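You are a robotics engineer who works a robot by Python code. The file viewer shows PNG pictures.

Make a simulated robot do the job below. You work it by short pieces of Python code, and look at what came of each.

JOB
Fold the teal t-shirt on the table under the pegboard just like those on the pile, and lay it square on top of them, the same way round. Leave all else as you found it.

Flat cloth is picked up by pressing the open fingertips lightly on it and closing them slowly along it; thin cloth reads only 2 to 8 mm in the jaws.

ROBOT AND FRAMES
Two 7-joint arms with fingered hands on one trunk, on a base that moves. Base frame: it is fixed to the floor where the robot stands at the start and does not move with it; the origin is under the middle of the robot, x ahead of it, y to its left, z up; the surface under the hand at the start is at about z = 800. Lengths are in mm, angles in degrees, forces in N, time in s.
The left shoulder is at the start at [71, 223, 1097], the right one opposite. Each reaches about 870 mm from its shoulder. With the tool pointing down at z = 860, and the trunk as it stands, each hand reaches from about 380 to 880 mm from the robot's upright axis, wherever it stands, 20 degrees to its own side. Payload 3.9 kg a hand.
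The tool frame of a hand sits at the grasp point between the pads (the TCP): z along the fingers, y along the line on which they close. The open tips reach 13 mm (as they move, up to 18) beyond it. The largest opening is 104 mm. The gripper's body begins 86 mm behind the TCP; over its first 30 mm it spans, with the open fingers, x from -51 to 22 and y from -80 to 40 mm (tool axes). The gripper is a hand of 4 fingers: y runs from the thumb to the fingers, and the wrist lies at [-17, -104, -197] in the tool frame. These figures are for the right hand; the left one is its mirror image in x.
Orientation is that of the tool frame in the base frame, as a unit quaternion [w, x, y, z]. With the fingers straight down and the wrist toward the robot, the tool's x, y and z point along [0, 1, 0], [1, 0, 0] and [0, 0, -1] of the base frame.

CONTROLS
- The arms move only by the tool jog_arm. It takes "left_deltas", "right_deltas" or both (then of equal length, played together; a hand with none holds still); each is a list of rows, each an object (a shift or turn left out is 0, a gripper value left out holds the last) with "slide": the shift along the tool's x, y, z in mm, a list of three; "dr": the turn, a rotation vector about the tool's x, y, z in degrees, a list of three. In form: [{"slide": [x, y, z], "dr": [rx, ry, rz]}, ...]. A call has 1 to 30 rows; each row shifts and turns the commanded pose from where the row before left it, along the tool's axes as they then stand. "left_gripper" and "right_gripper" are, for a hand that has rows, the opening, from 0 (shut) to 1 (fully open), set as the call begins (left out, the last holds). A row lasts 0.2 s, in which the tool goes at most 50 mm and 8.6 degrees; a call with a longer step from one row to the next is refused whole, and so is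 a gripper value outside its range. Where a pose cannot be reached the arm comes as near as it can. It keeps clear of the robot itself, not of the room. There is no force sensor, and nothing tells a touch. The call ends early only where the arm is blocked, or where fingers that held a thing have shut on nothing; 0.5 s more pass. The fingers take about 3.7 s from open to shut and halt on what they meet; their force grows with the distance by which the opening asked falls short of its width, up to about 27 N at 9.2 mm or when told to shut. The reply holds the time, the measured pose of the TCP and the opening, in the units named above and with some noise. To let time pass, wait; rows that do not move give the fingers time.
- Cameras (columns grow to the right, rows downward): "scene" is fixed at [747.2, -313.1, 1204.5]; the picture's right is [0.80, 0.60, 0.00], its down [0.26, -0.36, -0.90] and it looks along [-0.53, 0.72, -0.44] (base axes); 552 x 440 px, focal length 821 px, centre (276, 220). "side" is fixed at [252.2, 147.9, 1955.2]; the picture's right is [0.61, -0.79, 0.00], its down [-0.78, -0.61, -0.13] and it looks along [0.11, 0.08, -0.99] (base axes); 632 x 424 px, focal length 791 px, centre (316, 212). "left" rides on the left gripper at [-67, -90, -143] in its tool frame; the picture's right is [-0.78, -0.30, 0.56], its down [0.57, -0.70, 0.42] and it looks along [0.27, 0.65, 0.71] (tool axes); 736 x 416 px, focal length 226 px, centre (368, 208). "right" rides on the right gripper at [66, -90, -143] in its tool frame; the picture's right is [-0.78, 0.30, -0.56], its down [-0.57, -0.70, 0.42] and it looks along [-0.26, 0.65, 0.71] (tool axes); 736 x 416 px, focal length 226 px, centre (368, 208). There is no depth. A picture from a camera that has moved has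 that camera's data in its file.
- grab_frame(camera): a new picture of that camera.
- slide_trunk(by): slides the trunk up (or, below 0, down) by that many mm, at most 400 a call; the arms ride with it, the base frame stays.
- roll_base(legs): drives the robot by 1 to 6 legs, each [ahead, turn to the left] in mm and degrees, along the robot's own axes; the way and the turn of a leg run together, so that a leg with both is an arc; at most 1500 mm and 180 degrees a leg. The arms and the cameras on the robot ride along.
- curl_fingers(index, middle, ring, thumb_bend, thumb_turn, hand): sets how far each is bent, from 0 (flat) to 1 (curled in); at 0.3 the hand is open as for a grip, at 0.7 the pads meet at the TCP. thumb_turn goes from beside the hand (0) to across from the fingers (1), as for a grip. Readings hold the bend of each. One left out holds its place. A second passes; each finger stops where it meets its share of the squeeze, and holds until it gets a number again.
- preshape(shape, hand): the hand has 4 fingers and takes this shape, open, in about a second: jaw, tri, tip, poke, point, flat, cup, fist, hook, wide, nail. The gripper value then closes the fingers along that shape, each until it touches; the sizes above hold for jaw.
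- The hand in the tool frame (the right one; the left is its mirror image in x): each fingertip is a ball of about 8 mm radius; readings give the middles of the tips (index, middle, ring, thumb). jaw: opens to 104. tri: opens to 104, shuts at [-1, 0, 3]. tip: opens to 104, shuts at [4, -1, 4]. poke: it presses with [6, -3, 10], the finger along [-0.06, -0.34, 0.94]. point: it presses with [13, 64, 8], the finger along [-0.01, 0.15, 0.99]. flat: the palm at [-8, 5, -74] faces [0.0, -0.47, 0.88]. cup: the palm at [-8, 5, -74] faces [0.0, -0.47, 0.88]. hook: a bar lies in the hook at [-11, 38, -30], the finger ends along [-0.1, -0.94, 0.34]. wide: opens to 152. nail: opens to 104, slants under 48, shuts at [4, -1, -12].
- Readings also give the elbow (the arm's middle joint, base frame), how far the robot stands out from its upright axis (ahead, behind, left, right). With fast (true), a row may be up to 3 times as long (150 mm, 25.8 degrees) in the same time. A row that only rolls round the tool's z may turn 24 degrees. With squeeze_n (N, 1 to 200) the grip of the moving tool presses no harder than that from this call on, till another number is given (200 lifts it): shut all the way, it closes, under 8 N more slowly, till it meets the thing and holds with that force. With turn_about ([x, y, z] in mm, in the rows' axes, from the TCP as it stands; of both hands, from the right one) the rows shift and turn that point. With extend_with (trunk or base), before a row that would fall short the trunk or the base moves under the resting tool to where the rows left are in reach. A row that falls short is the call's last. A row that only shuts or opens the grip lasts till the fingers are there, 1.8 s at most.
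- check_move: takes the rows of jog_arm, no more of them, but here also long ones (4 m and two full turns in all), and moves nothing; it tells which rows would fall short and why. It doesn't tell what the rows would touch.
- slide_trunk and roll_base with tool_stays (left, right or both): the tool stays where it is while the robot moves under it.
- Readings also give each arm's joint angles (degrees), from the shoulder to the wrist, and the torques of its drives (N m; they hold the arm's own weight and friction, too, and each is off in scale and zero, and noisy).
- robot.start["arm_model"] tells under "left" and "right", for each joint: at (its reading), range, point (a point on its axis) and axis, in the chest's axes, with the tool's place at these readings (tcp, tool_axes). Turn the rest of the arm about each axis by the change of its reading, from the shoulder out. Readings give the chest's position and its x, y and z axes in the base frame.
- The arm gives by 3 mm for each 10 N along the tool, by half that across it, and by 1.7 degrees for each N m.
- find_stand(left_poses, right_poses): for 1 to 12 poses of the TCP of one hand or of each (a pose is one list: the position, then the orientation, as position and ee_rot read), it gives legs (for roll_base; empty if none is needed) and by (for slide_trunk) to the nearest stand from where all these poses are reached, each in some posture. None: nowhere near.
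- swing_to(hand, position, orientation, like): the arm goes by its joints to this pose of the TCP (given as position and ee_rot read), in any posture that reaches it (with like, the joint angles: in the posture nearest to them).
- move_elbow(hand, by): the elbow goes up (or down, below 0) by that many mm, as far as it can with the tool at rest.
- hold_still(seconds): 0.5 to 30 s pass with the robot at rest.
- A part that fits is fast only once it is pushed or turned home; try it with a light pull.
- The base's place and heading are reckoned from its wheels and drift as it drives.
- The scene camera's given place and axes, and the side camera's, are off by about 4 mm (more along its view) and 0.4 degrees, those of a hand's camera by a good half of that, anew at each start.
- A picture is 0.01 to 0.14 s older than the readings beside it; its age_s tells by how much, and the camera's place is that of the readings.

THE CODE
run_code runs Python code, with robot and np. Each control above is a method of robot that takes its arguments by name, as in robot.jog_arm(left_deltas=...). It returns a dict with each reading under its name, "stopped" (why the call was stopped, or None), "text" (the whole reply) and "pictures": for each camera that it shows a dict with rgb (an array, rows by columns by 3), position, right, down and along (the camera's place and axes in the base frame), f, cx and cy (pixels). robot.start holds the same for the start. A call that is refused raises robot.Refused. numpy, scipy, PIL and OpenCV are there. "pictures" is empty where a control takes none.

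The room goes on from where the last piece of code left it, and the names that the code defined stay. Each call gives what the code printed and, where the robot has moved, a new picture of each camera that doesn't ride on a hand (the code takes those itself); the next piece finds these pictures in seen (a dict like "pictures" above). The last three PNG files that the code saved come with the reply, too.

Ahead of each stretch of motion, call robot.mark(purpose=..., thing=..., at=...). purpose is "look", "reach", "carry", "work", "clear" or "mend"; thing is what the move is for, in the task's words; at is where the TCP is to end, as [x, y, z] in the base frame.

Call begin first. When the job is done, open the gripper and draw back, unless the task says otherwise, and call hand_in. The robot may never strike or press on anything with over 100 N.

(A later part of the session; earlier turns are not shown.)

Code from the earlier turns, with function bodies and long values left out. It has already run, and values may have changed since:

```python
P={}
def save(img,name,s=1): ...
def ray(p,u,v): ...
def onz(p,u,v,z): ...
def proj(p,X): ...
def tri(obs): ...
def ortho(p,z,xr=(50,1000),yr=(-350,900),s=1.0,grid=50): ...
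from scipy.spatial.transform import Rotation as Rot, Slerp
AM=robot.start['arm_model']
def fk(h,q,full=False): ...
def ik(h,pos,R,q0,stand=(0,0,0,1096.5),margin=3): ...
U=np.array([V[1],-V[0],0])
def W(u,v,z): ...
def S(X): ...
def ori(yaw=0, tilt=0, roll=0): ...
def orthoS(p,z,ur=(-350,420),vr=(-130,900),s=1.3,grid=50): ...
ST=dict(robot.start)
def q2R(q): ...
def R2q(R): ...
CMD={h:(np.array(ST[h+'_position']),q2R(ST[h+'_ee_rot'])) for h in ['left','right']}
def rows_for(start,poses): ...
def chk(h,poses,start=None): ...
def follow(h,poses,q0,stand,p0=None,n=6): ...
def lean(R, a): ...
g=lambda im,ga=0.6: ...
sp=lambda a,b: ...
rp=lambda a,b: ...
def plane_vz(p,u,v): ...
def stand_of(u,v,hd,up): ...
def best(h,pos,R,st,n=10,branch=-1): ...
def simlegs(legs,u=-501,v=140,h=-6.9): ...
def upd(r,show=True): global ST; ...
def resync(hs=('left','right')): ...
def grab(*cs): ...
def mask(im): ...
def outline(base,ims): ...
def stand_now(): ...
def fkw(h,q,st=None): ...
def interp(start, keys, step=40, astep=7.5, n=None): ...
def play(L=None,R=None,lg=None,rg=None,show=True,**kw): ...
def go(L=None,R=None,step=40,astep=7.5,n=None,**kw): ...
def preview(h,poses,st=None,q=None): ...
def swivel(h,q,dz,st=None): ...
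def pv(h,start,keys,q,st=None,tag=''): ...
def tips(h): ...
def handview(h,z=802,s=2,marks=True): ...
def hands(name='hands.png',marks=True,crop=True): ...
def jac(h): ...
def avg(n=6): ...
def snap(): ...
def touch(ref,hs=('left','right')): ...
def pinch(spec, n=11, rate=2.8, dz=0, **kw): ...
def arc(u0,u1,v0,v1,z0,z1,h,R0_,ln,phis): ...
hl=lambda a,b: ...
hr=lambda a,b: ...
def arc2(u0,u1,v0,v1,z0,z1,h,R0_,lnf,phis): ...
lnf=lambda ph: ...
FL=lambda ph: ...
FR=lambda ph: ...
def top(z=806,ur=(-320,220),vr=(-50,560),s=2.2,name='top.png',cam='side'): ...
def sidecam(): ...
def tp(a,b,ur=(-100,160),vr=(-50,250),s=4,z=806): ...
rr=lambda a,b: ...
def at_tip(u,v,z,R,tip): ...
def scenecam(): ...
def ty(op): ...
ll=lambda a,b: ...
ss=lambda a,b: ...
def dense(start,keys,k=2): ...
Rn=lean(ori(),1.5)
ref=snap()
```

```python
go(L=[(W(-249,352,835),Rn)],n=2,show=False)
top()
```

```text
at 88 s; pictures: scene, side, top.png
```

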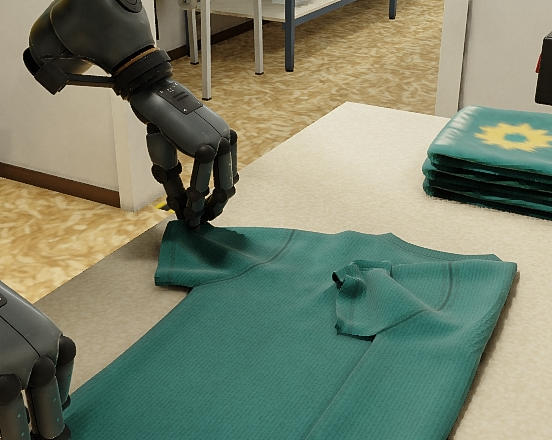

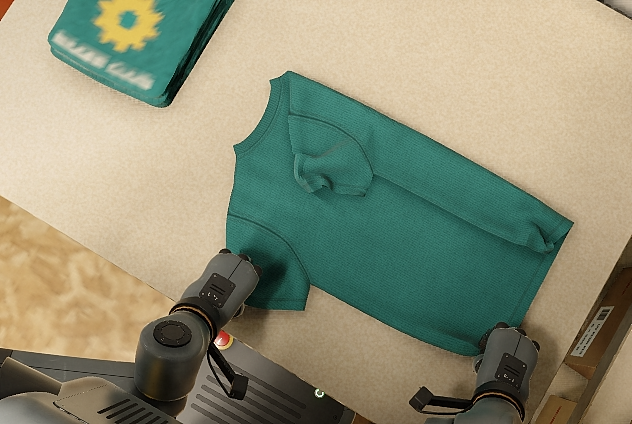

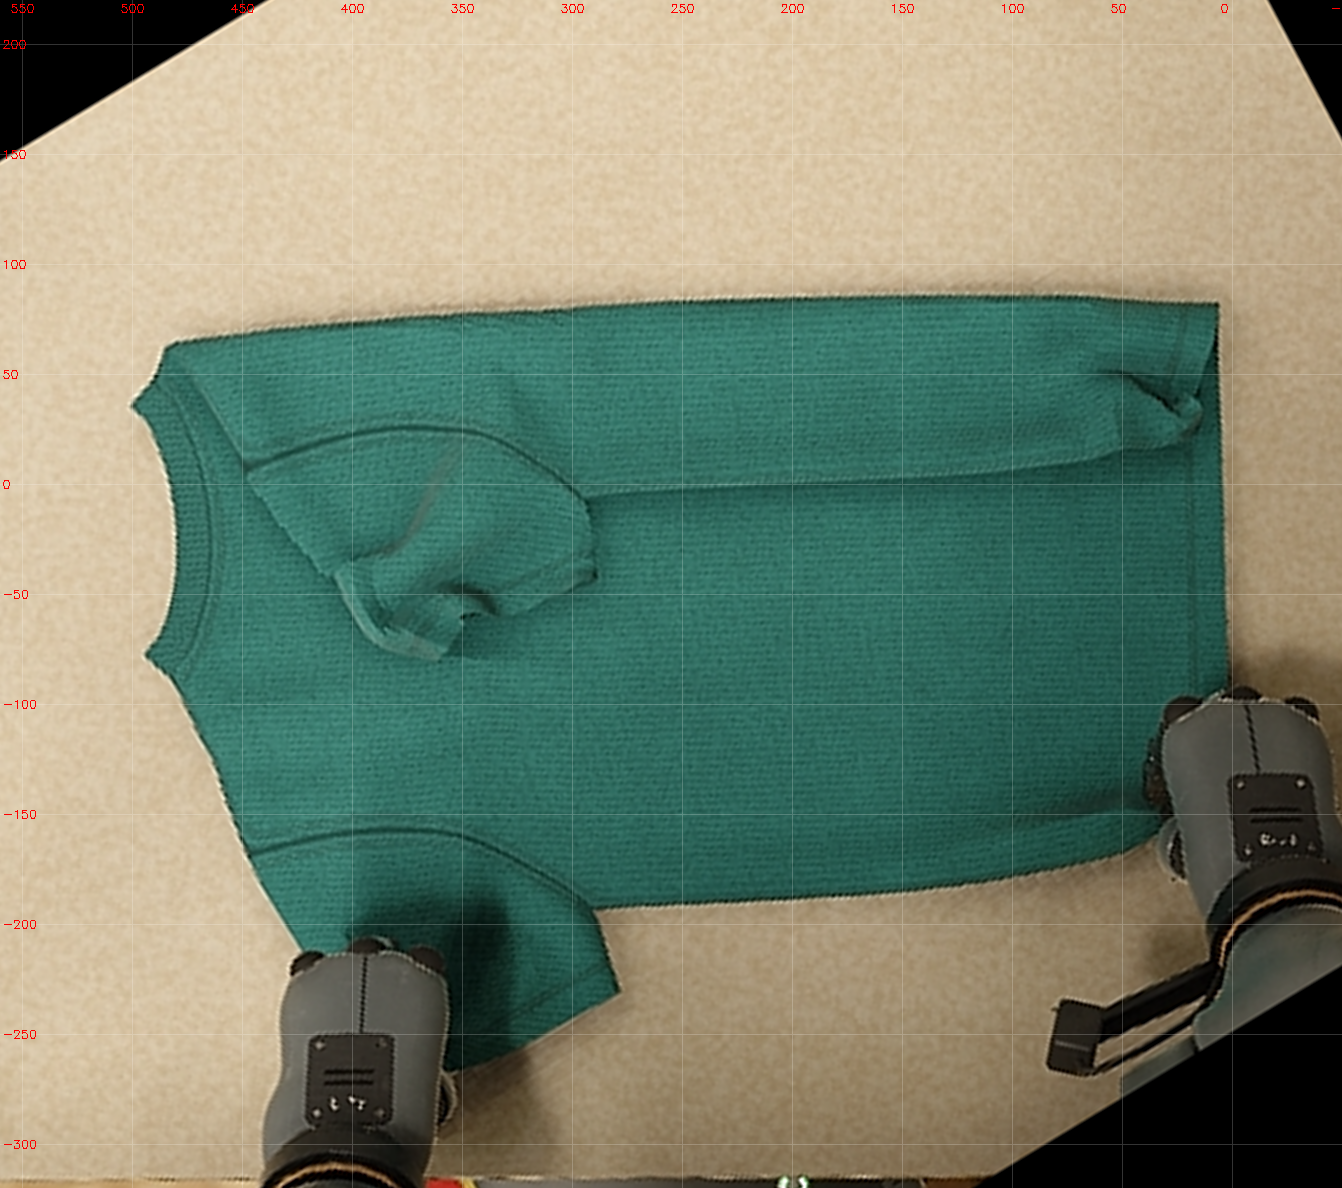

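```python
robot.mark(purpose='work',thing='teal t-shirt, fold the near side in',at=W(0,360,838).tolist())
kL=[(W(-228,353,872),lean(ori(),0)),(W(-185,355,912),lean(ori(),-6)),(W(-125,357,930),lean(ori(),-13)),(W(-70,359,916),lean(ori(),-20)),(W(-35,361,886),lean(ori(),-26)),(W(-18,362,852),lean(ori(),-30))]
kR=[(W(-139,21,839),lean(ori(),-4)),(W(-128,21,846),lean(ori(),-11)),(W(-113,21,849),lean(ori(),-19)),(W(-100,21,847),lean(ori(),-26)),(W(-90,21,841),lean(ori(),-33)),(W(-84,21,833),lean(ori(),-40))]
Lp,Rp=dense(CMD['left'],kL,3),dense(CMD['right'],kR,3)
o,q=preview('right',Rp);print(o[::3],q.round())
assert min(x[1] for x in o)>-120 and max(x[3] for x in o)<2
play(Lp,Rp)
top();hands(marks=False);grab('scene');save(g(P['scene']['rgb'][170:440,60:552],0.7),'sc.png',3)
```

```text
[[-573, -90, 1103, 0], [-544, -104, 1098, 0], [-506, -112, 1089, 0], [-464, -113, 1081, 0], [-427, -108, 1076, 0], [-394, -101, 1074, 0]] [  5.  34. -24. 101.  34. -93.  29.]
t 91.9 stopped None
left uvz [-17.2 362.4 853. ] open 0.0 q [22.8, 17.1, -40.7, 90.0, 23.2, -90.2, 43.5] elbow [-308.  560. 1067.]
right uvz [-83.   21.5 834.5] open 0.0 q [5.6, 34.7, -24.7, 101.1, 35.1, -93.1, 30.1] elbow [-371.  -99. 1076.]
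at 92 s; pictures: scene, side, top.png, hands.png, sc.png
```

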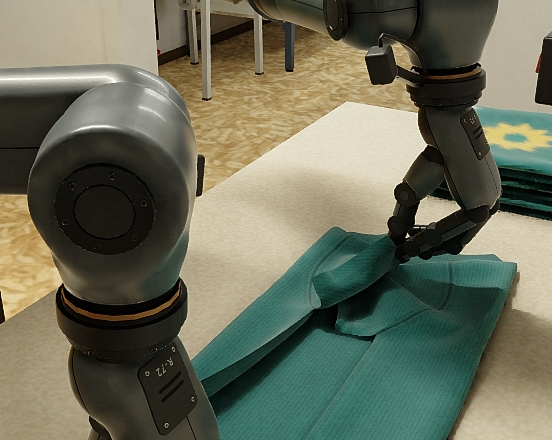

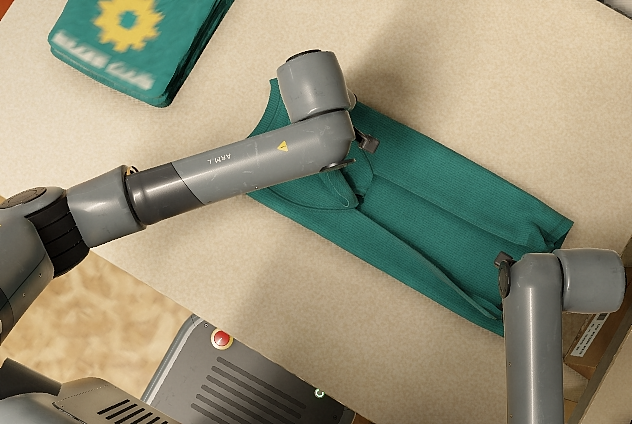

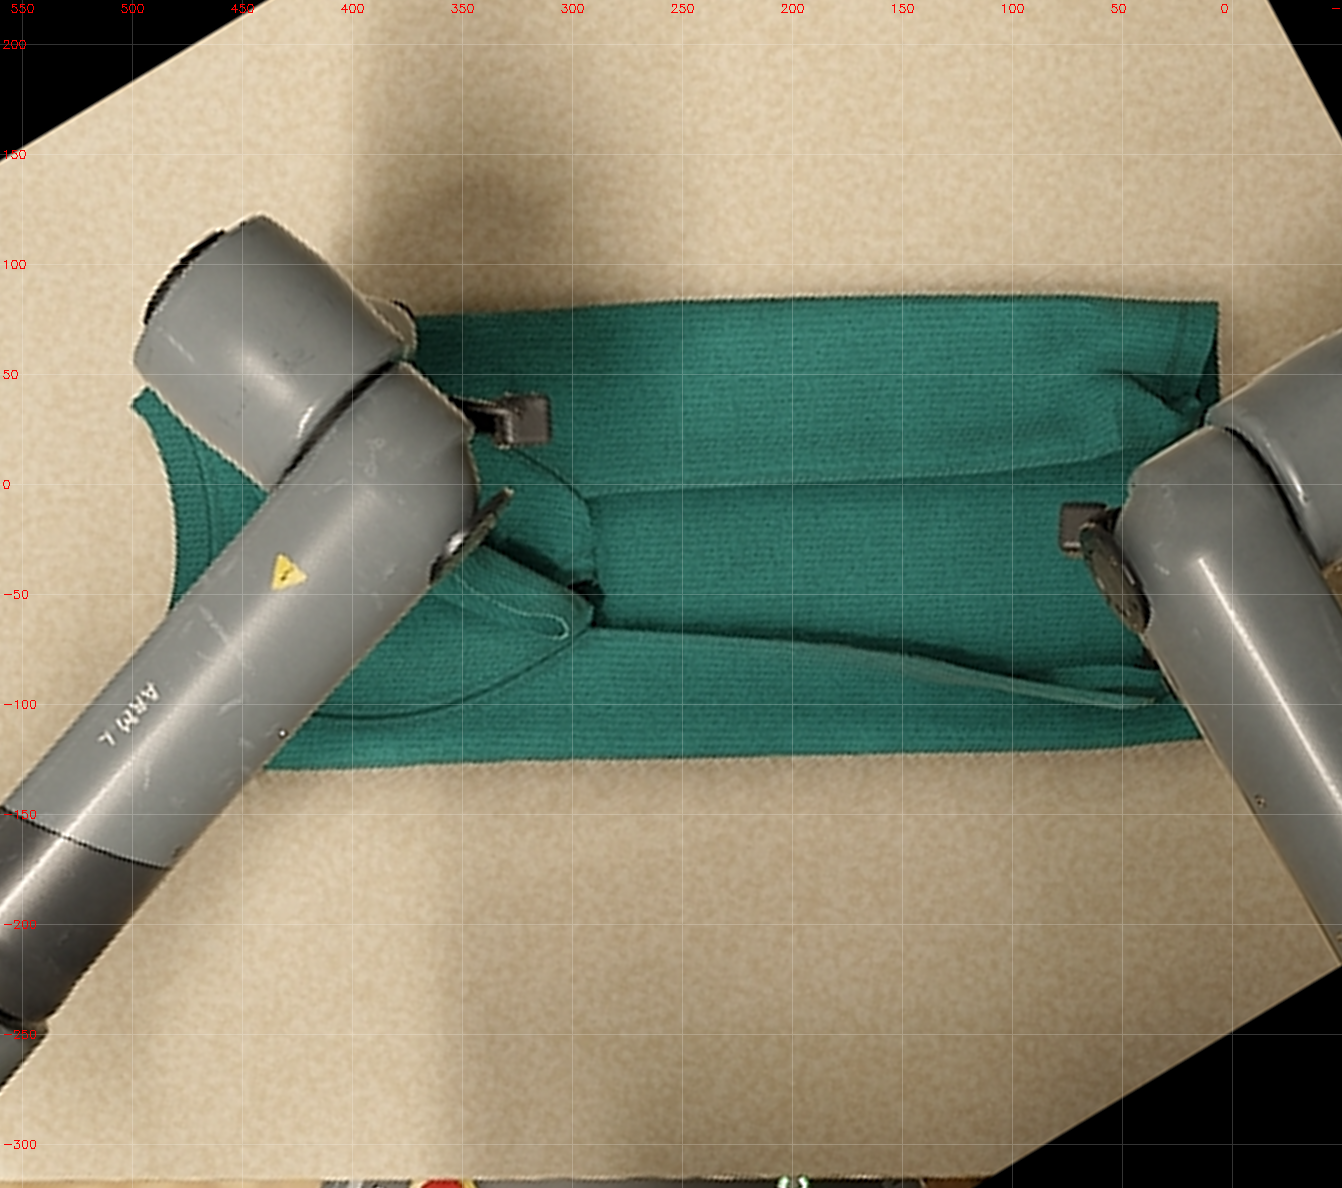

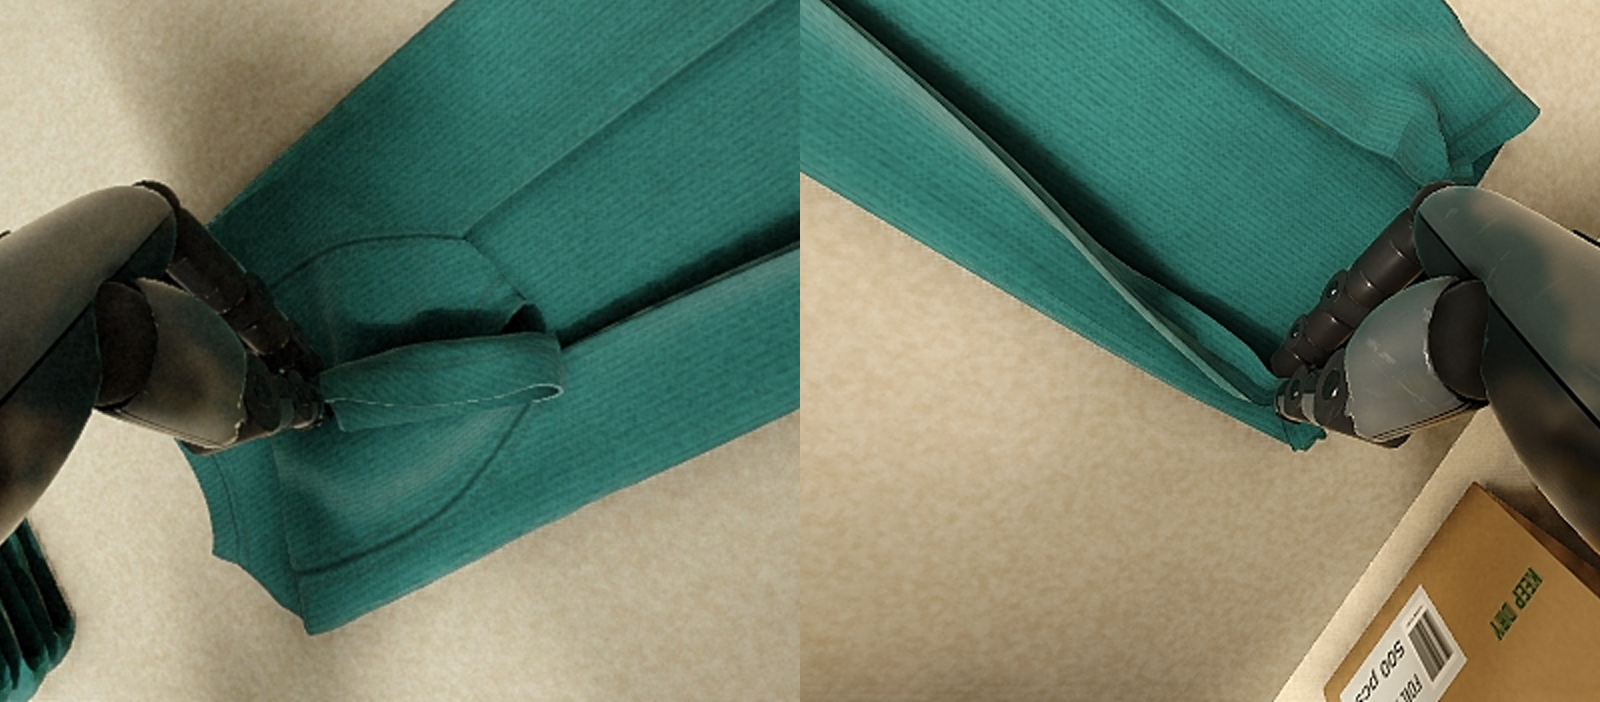

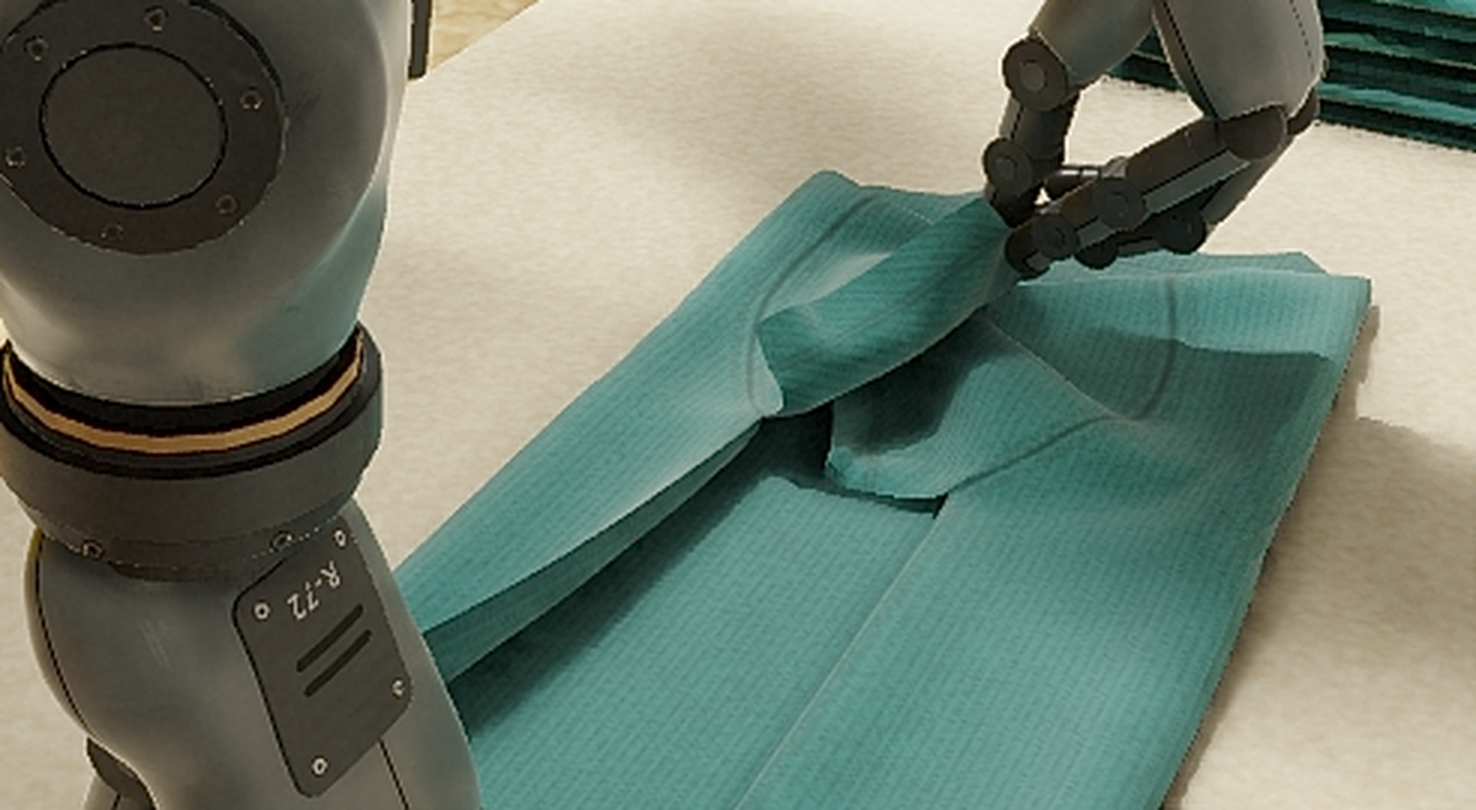

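```python
go(L=[(W(12,364,838),lean(ori(),-33))],R=[(W(-57,22,828),lean(ori(),-42))],n=5)
top();hands(marks=False);grab('scene');save(g(P['scene']['rgb'][170:440,60:552],0.7),'sc.png',3)
```

```text
t 93.6 stopped None
left uvz [ 12.3 364.8 839.2] open 0.0 q [29.2, 14.4, -40.0, 77.8, 26.9, -87.8, 40.4] elbow [-277.  543. 1081.]
right uvz [-56.5  22.  829.5] open 0.0 q [11.8, 32.9, -25.7, 92.8, 37.1, -93.3, 28.2] elbow [-340.  -86. 1079.]
at 95 s; pictures: scene, side, top.png, hands.png, sc.png
```

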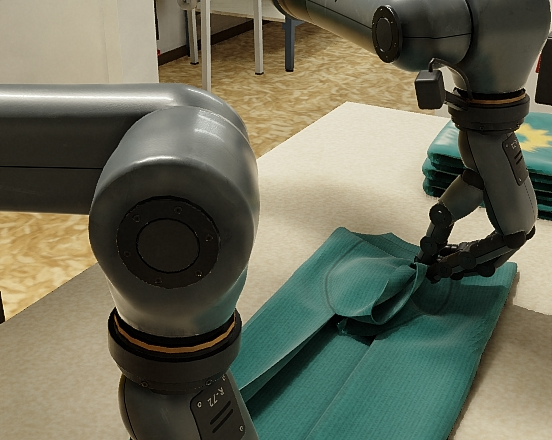

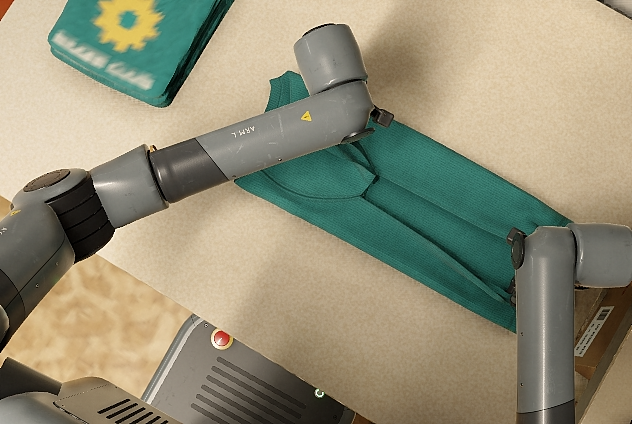

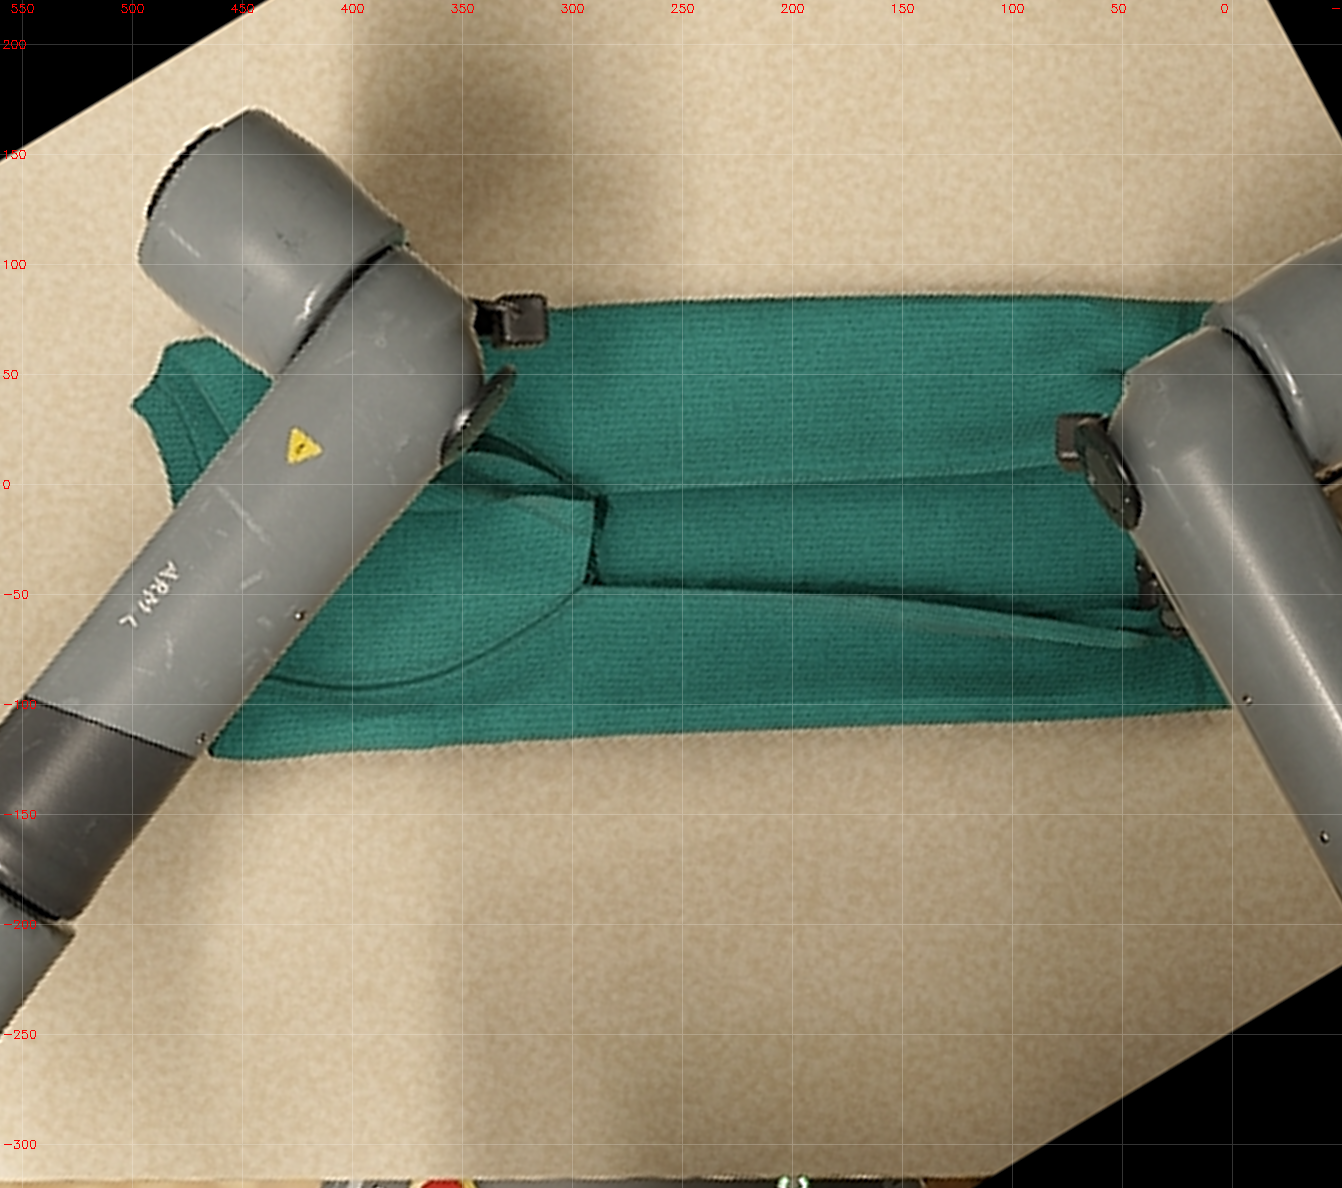

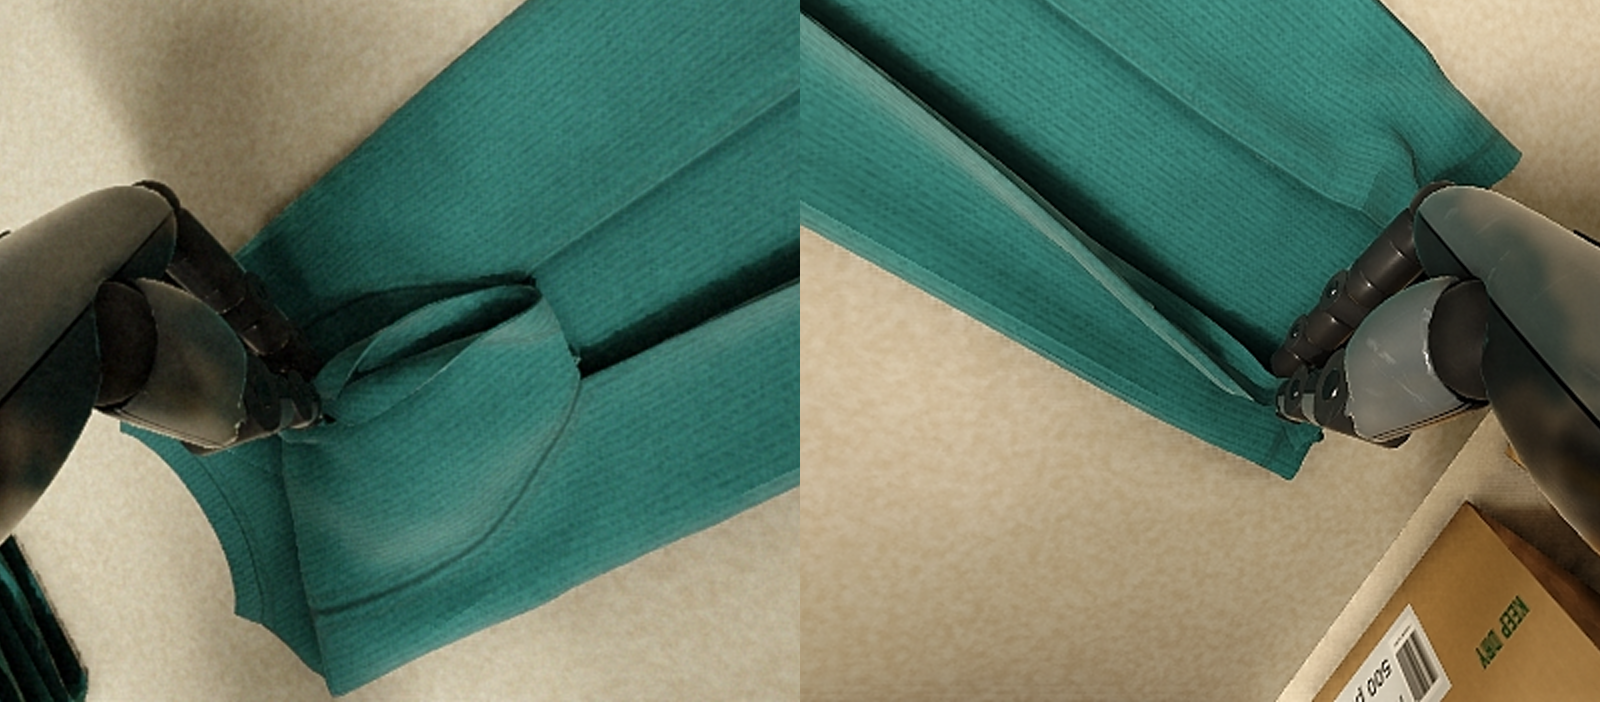

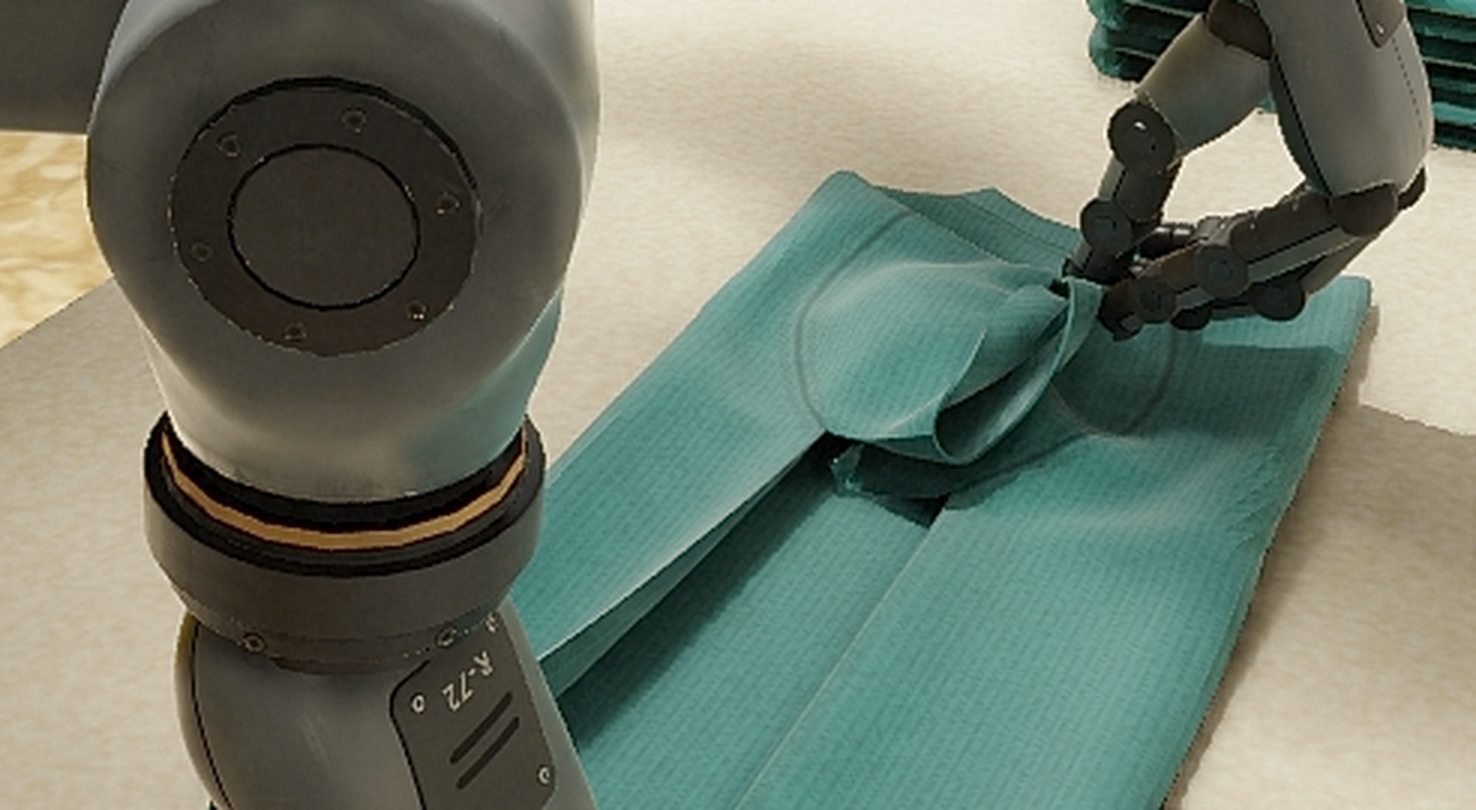

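```python
robot.mark(purpose='clear',thing='teal t-shirt, near side',at=W(55,364,850).tolist())
kL=[(W(26,364,841),lean(ori(),-24)),(W(52,364,846),lean(ori(),-14))]
kR=[(W(-44,22,831),lean(ori(),-30)),(W(-16,22,836),lean(ori(),-18))]
play(dense(CMD['left'],kL,4),dense(CMD['right'],kR,4),lg=0.3,rg=0.3)
top();hands(marks=False);grab('scene');save(g(P['scene']['rgb'][170:440,60:552],0.7),'sc.png',3)
```

```text
t 96.9 stopped None
left uvz [ 51.2 365.1 846.9] open 28.8 q [24.8, 18.2, -43.4, 84.8, 13.9, -73.8, 46.2] elbow [-299.  564. 1072.]
right uvz [-15.4  22.6 837.9] open 32.2 q [2.4, 34.6, -24.4, 103.3, 22.5, -73.3, 31.5] elbow [-387.  -99. 1073.]
at 97 s; pictures: scene, side, top.png, hands.png, sc.png
```

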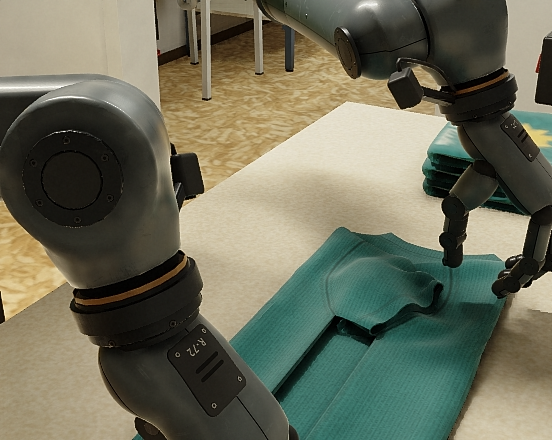

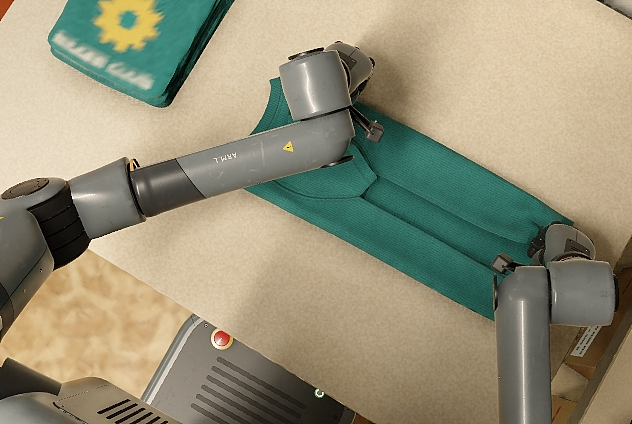

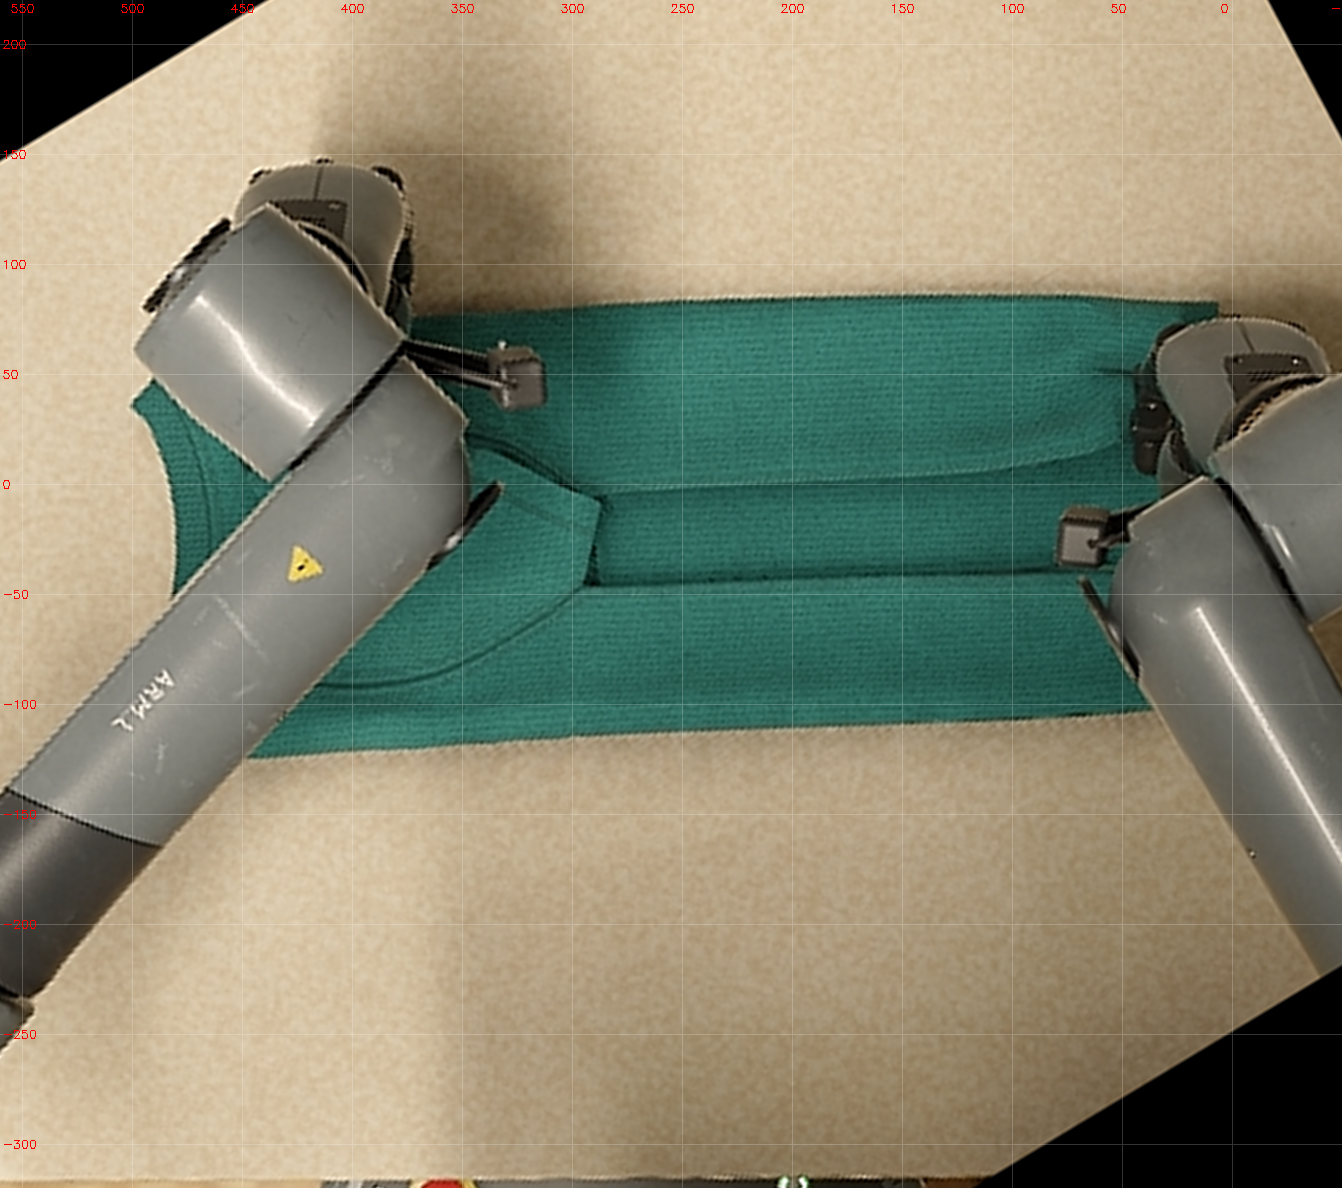

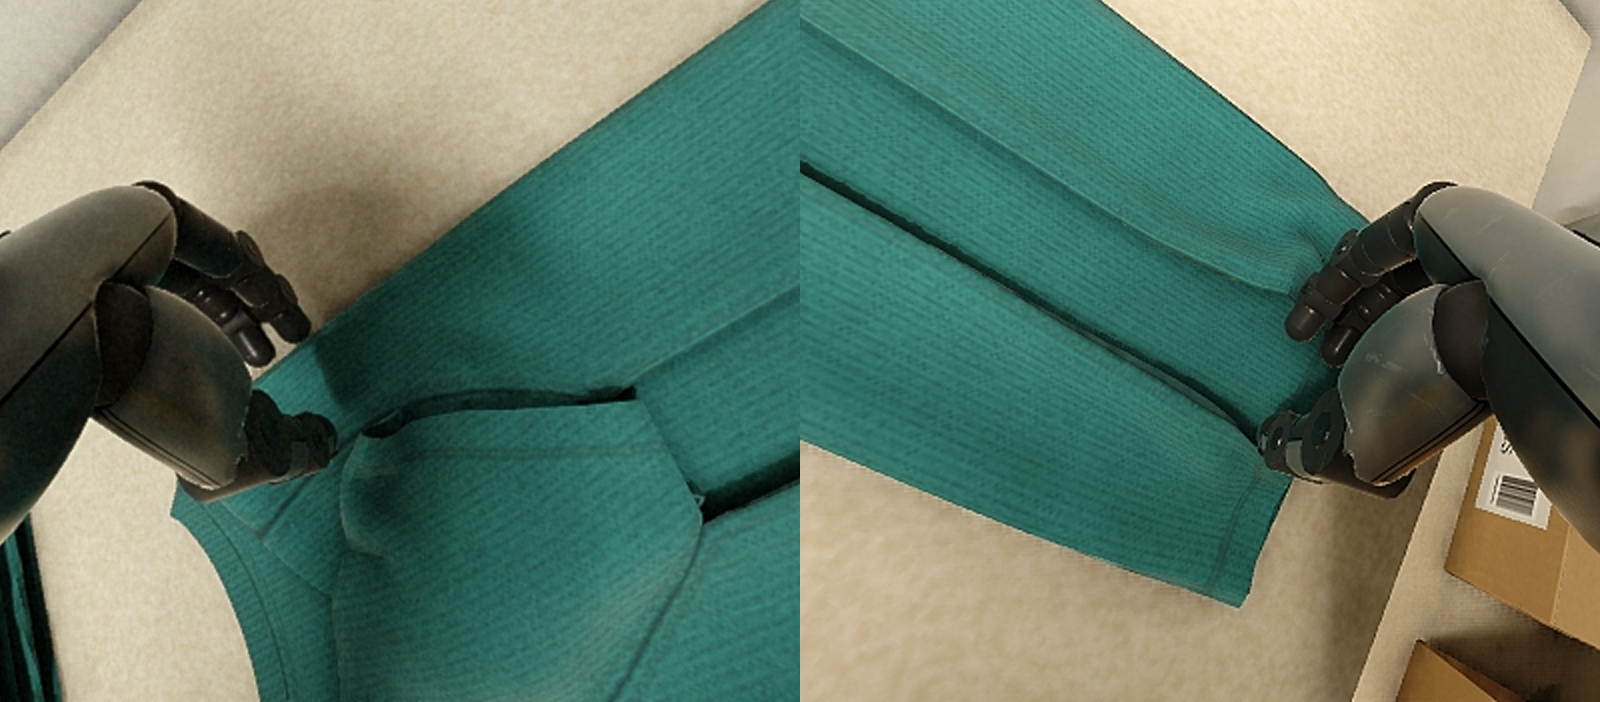

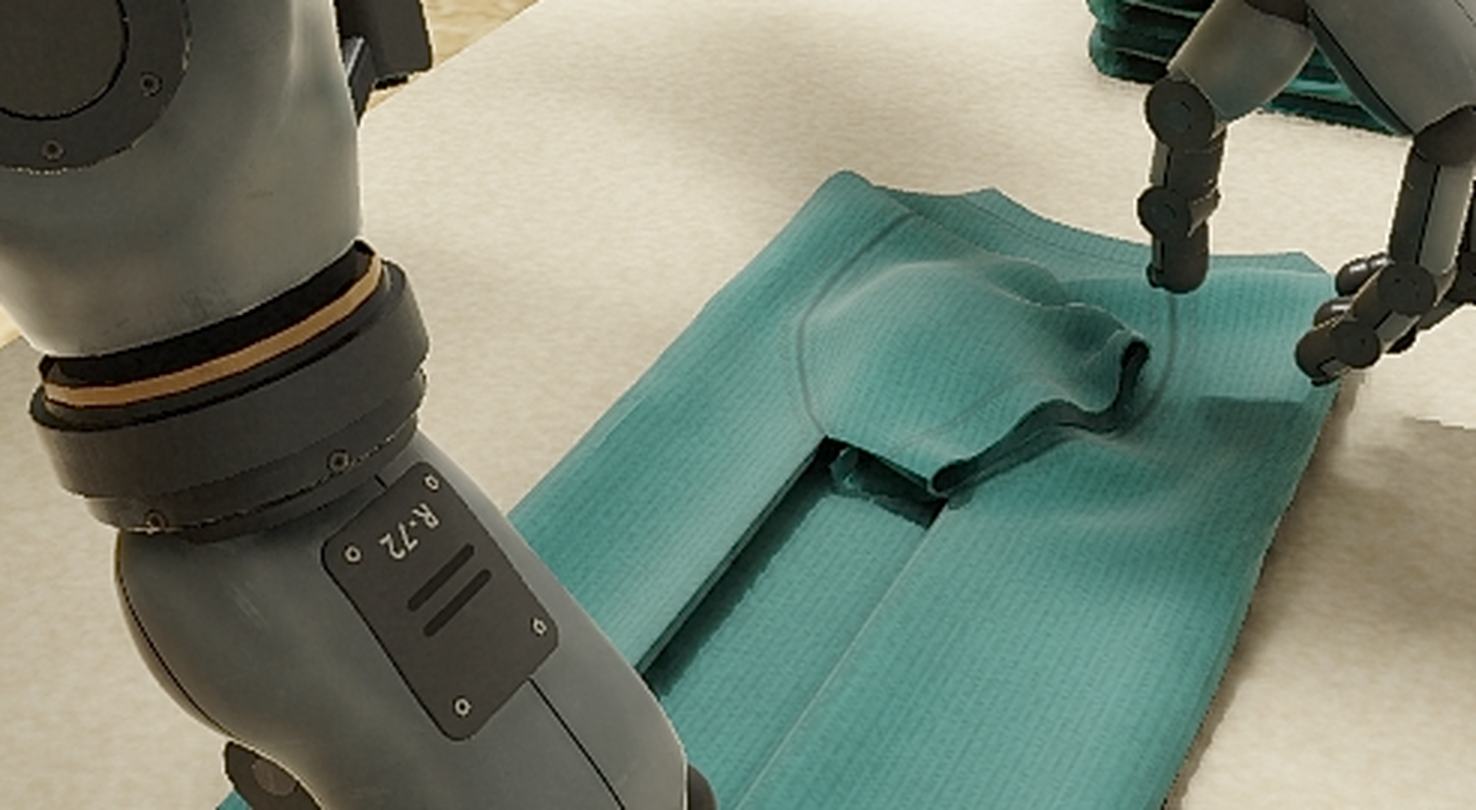

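```python
def leanv(R,a):return Rot.from_rotvec(-U*np.radians(a)).as_matrix()@R   # a>0: hand leans toward the collar
def segd(a,b,c,d):
    t=np.linspace(0,1,12)[:,None];A=a+(b-a)*t;B=c+(d-c)*t
    return np.linalg.norm(A[:,None]-B[None],axis=2).min()
def body(h,q,st):
    T,R,pts=fkw(h,q,st);sx=-1 if h=='left' else 1
    cam=T+R@[66*sx,-90,-143]
    return [(pts[3],pts[5],50),(pts[5],pts[6],55),(pts[6],T+R@[-12*sx,0,-60],38),(cam,T+R@[0,-70,-150],20),(T+R@[-5*sx,0,-50],T+R@[-5*sx,0,0],28)]
def pv2(kL,kR,st=None,qL=None,qR=None,sL=None,sR=None,quiet=False):
    st=st or stand_now();qL=np.array(ST['left_joint angles']) if qL is None else qL;qR=np.array(ST['right_joint angles']) if qR is None else qR
    pL=sL or fkw('left',qL,st)[:2];pR=sR or fkw('right',qR,st)[:2]
    for a,b in zip(kL,kR):
        n=max(len(interp(pL,[a],35,7)),len(interp(pR,[b],35,7)));eL=eR=0;cl=1e3;mv=1e3
        for x,y in zip(interp(pL,[a],n=n),interp(pR,[b],n=n)):
            qL,e=ik('left',*x,qL,st);eL=max(eL,e);qR,e=ik('right',*y,qR,st);eR=max(eR,e)
            cl=min(cl,min(segd(s[0],s[1],t[0],t[1])-s[2]-t[2] for s in body('left',qL,st) for t in body('right',qR,st)))
            mv=min(mv,S(fkw('right',qR,st)[2][3])[1])
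        pL,pR=a,b
        m=lambda h,q:(lambda mg:(int(mg.min()),int(mg.argmin())+1))(np.minimum(q-np.array(AM[h]['range'])[:,0],np.array(AM[h]['range'])[:,1]-q))
        if not quiet:print(S(a[0]).round(),S(b[0]).round(),'err',round(eL),round(eR),'marg',m('left',qL),m('right',qR),'clear',round(cl),'elL',S(fkw('left',qL,st)[2][3]).round(),'elR',S(fkw('right',qR,st)[2][3]).round(),'minv',round(mv))
    return qL,qR
def halfkeys(yl,yr,ll_=35,lr_=35):
    kL=[(W(55,200,890),ori(yl/2)),(W(52,14,850),ori(yl)),(W(52,14,815),ori(yl)),(W(50,90,955),leanv(ori(yl),ll_*.25)),(W(42,245,1010),leanv(ori(yl),ll_*.5)),(W(35,390,950),leanv(ori(yl),ll_*.8)),(W(32,440,850),leanv(ori(yl),ll_))]
    kR=[(W(-60,20,890),ori(yr/2)),(W(-70,10,850),ori(yr)),(W(-70,10,815),ori(yr)),(W(-73,86,955),leanv(ori(yr),lr_*.25)),(W(-80,240,1010),leanv(ori(yr),lr_*.5)),(W(-87,385,950),leanv(ori(yr),lr_*.8)),(W(-90,435,850),leanv(ori(yr),lr_))]
    return kL,kR
for dz in (-120,):
    st2=list(stand_now());st2[3]+=dz
    for yl,yr in [(-100,-60),(-85,-50),(-80,80)]:
        print(dz,yl,yr);pv2(*halfkeys(yl,yr),st=st2,sL=CMD['left'],sR=CMD['right'])
```

```text
-120 -100 -60
[ 55. 200. 890.] [-60.  20. 890.] err 0 0 marg (38, 2) (8, 4) clear 76 elL [-233.  536.  995.] elR [-437.  -99.  949.] minv -115
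[ 52.  14. 850.] [-70.  10. 850.] err 12 0 marg (4, 2) (6, 6) clear 8 elL [-201.  326. 1139.] elR [-427.  -52.  926.] minv -94
[ 52.  14. 815.] [-70.  10. 815.] err 19 0 marg (3, 2) (11, 6) clear 0 elL [-205.  329. 1123.] elR [-439.  -53.  926.] minv -53
[ 50.  90. 955.] [-73.  86. 955.] err 5 0 marg (33, 2) (3, 6) clear 15 elL [-156.  476. 1109.] elR [-398.  136.  920.] minv -46
[  42.  245. 1010.] [ -80.  240. 1010.] err 0 51 marg (42, 6) (3, 2) clear 22 elL [-192.  613. 1085.] elR [-402.  174.  934.] minv 162
[ 35. 390. 950.] [-87. 385. 950.] err 0 96 marg (35, 6) (3, 2) clear 68 elL [-265.  678. 1048.] elR [-387.  179.  938.] minv 174
[ 32. 440. 850.] [-90. 435. 850.] err 0 106 marg (29, 6) (3, 2) clear 59 elL [-278.  663. 1019.] elR [-356.  184.  948.] minv 179
-120 -85 -50
[ 55. 200. 890.] [-60.  20. 890.] err 0 0 marg (37, 2) (7, 4) clear 71 elL [-237.  532.  990.] elR [-443. -104.  953.] minv -115
[ 52.  14. 850.] [-70.  10. 850.] err 0 0 marg (6, 2) (12, 6) clear 13 elL [-200.  352. 1100.] elR [-442.  -67.  932.] minv -100
[ 52.  14. 815.] [-70.  10. 815.] err 2 0 marg (3, 2) (18, 6) clear 18 elL [-208.  326. 1122.] elR [-454.  -67.  933.] minv -67
[ 50.  90. 955.] [-73.  86. 955.] err 0 0 marg (40, 2) (3, 6) clear 21 elL [-152.  508. 1119.] elR [-400.  107.  913.] minv -60
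[  42.  245. 1010.] [ -80.  240. 1010.] err 0 37 marg (41, 4) (3, 6) clear 21 elL [-201.  647. 1109.] elR [-396.  174.  935.] minv 136
[ 35. 390. 950.] [-87. 385. 950.] err 0 80 marg (46, 4) (3, 2) clear 51 elL [-283.  709. 1069.] elR [-378.  180.  940.] minv 175
[ 32. 440. 850.] [-90. 435. 850.] err 0 89 marg (40, 5) (3, 2) clear 70 elL [-300.  689. 1028.] elR [-346.  186.  951.] minv 180
-120 -80 80
[ 55. 200. 890.] [-60.  20. 890.] err 0 0 marg (36, 2) (9, 4) clear 153 elL [-238.  530.  989.] elR [-456. -157.  997.] minv -157
[ 52.  14. 850.] [-70.  10. 850.] err 0 0 marg (8, 2) (23, 4) clear 46 elL [-200.  364. 1085.] elR [-415. -170. 1012.] minv -170
[ 52.  14. 815.] [-70.  10. 815.] err 0 0 marg (4, 2) (27, 4) clear 46 elL [-210.  343. 1092.] elR [-418. -164. 1004.] minv -164
[ 50.  90. 955.] [-73.  86. 955.] err 0 0 marg (28, 2) (10, 4) clear 46 elL [-188.  471. 1047.] elR [-346. -170. 1031.] minv -172
[  42.  245. 1010.] [ -80.  240. 1010.] err 0 0 marg (37, 6) (11, 6) clear 46 elL [-226.  580. 1015.] elR [-210.  -76. 1049.] minv -160
[ 35. 390. 950.] [-87. 385. 950.] err 0 0 marg (33, 6) (13, 6) clear 46 elL [-302.  635.  981.] elR [-162.   58. 1063.] minv -53
[ 32. 440. 850.] [-90. 435. 850.] err 0 0 marg (30, 6) (21, 6) clear 46 elL [-322.  628.  966.] elR [-176.  120. 1054.] minv 71
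at 97 s; pictures: none, as the robot has not moved
```

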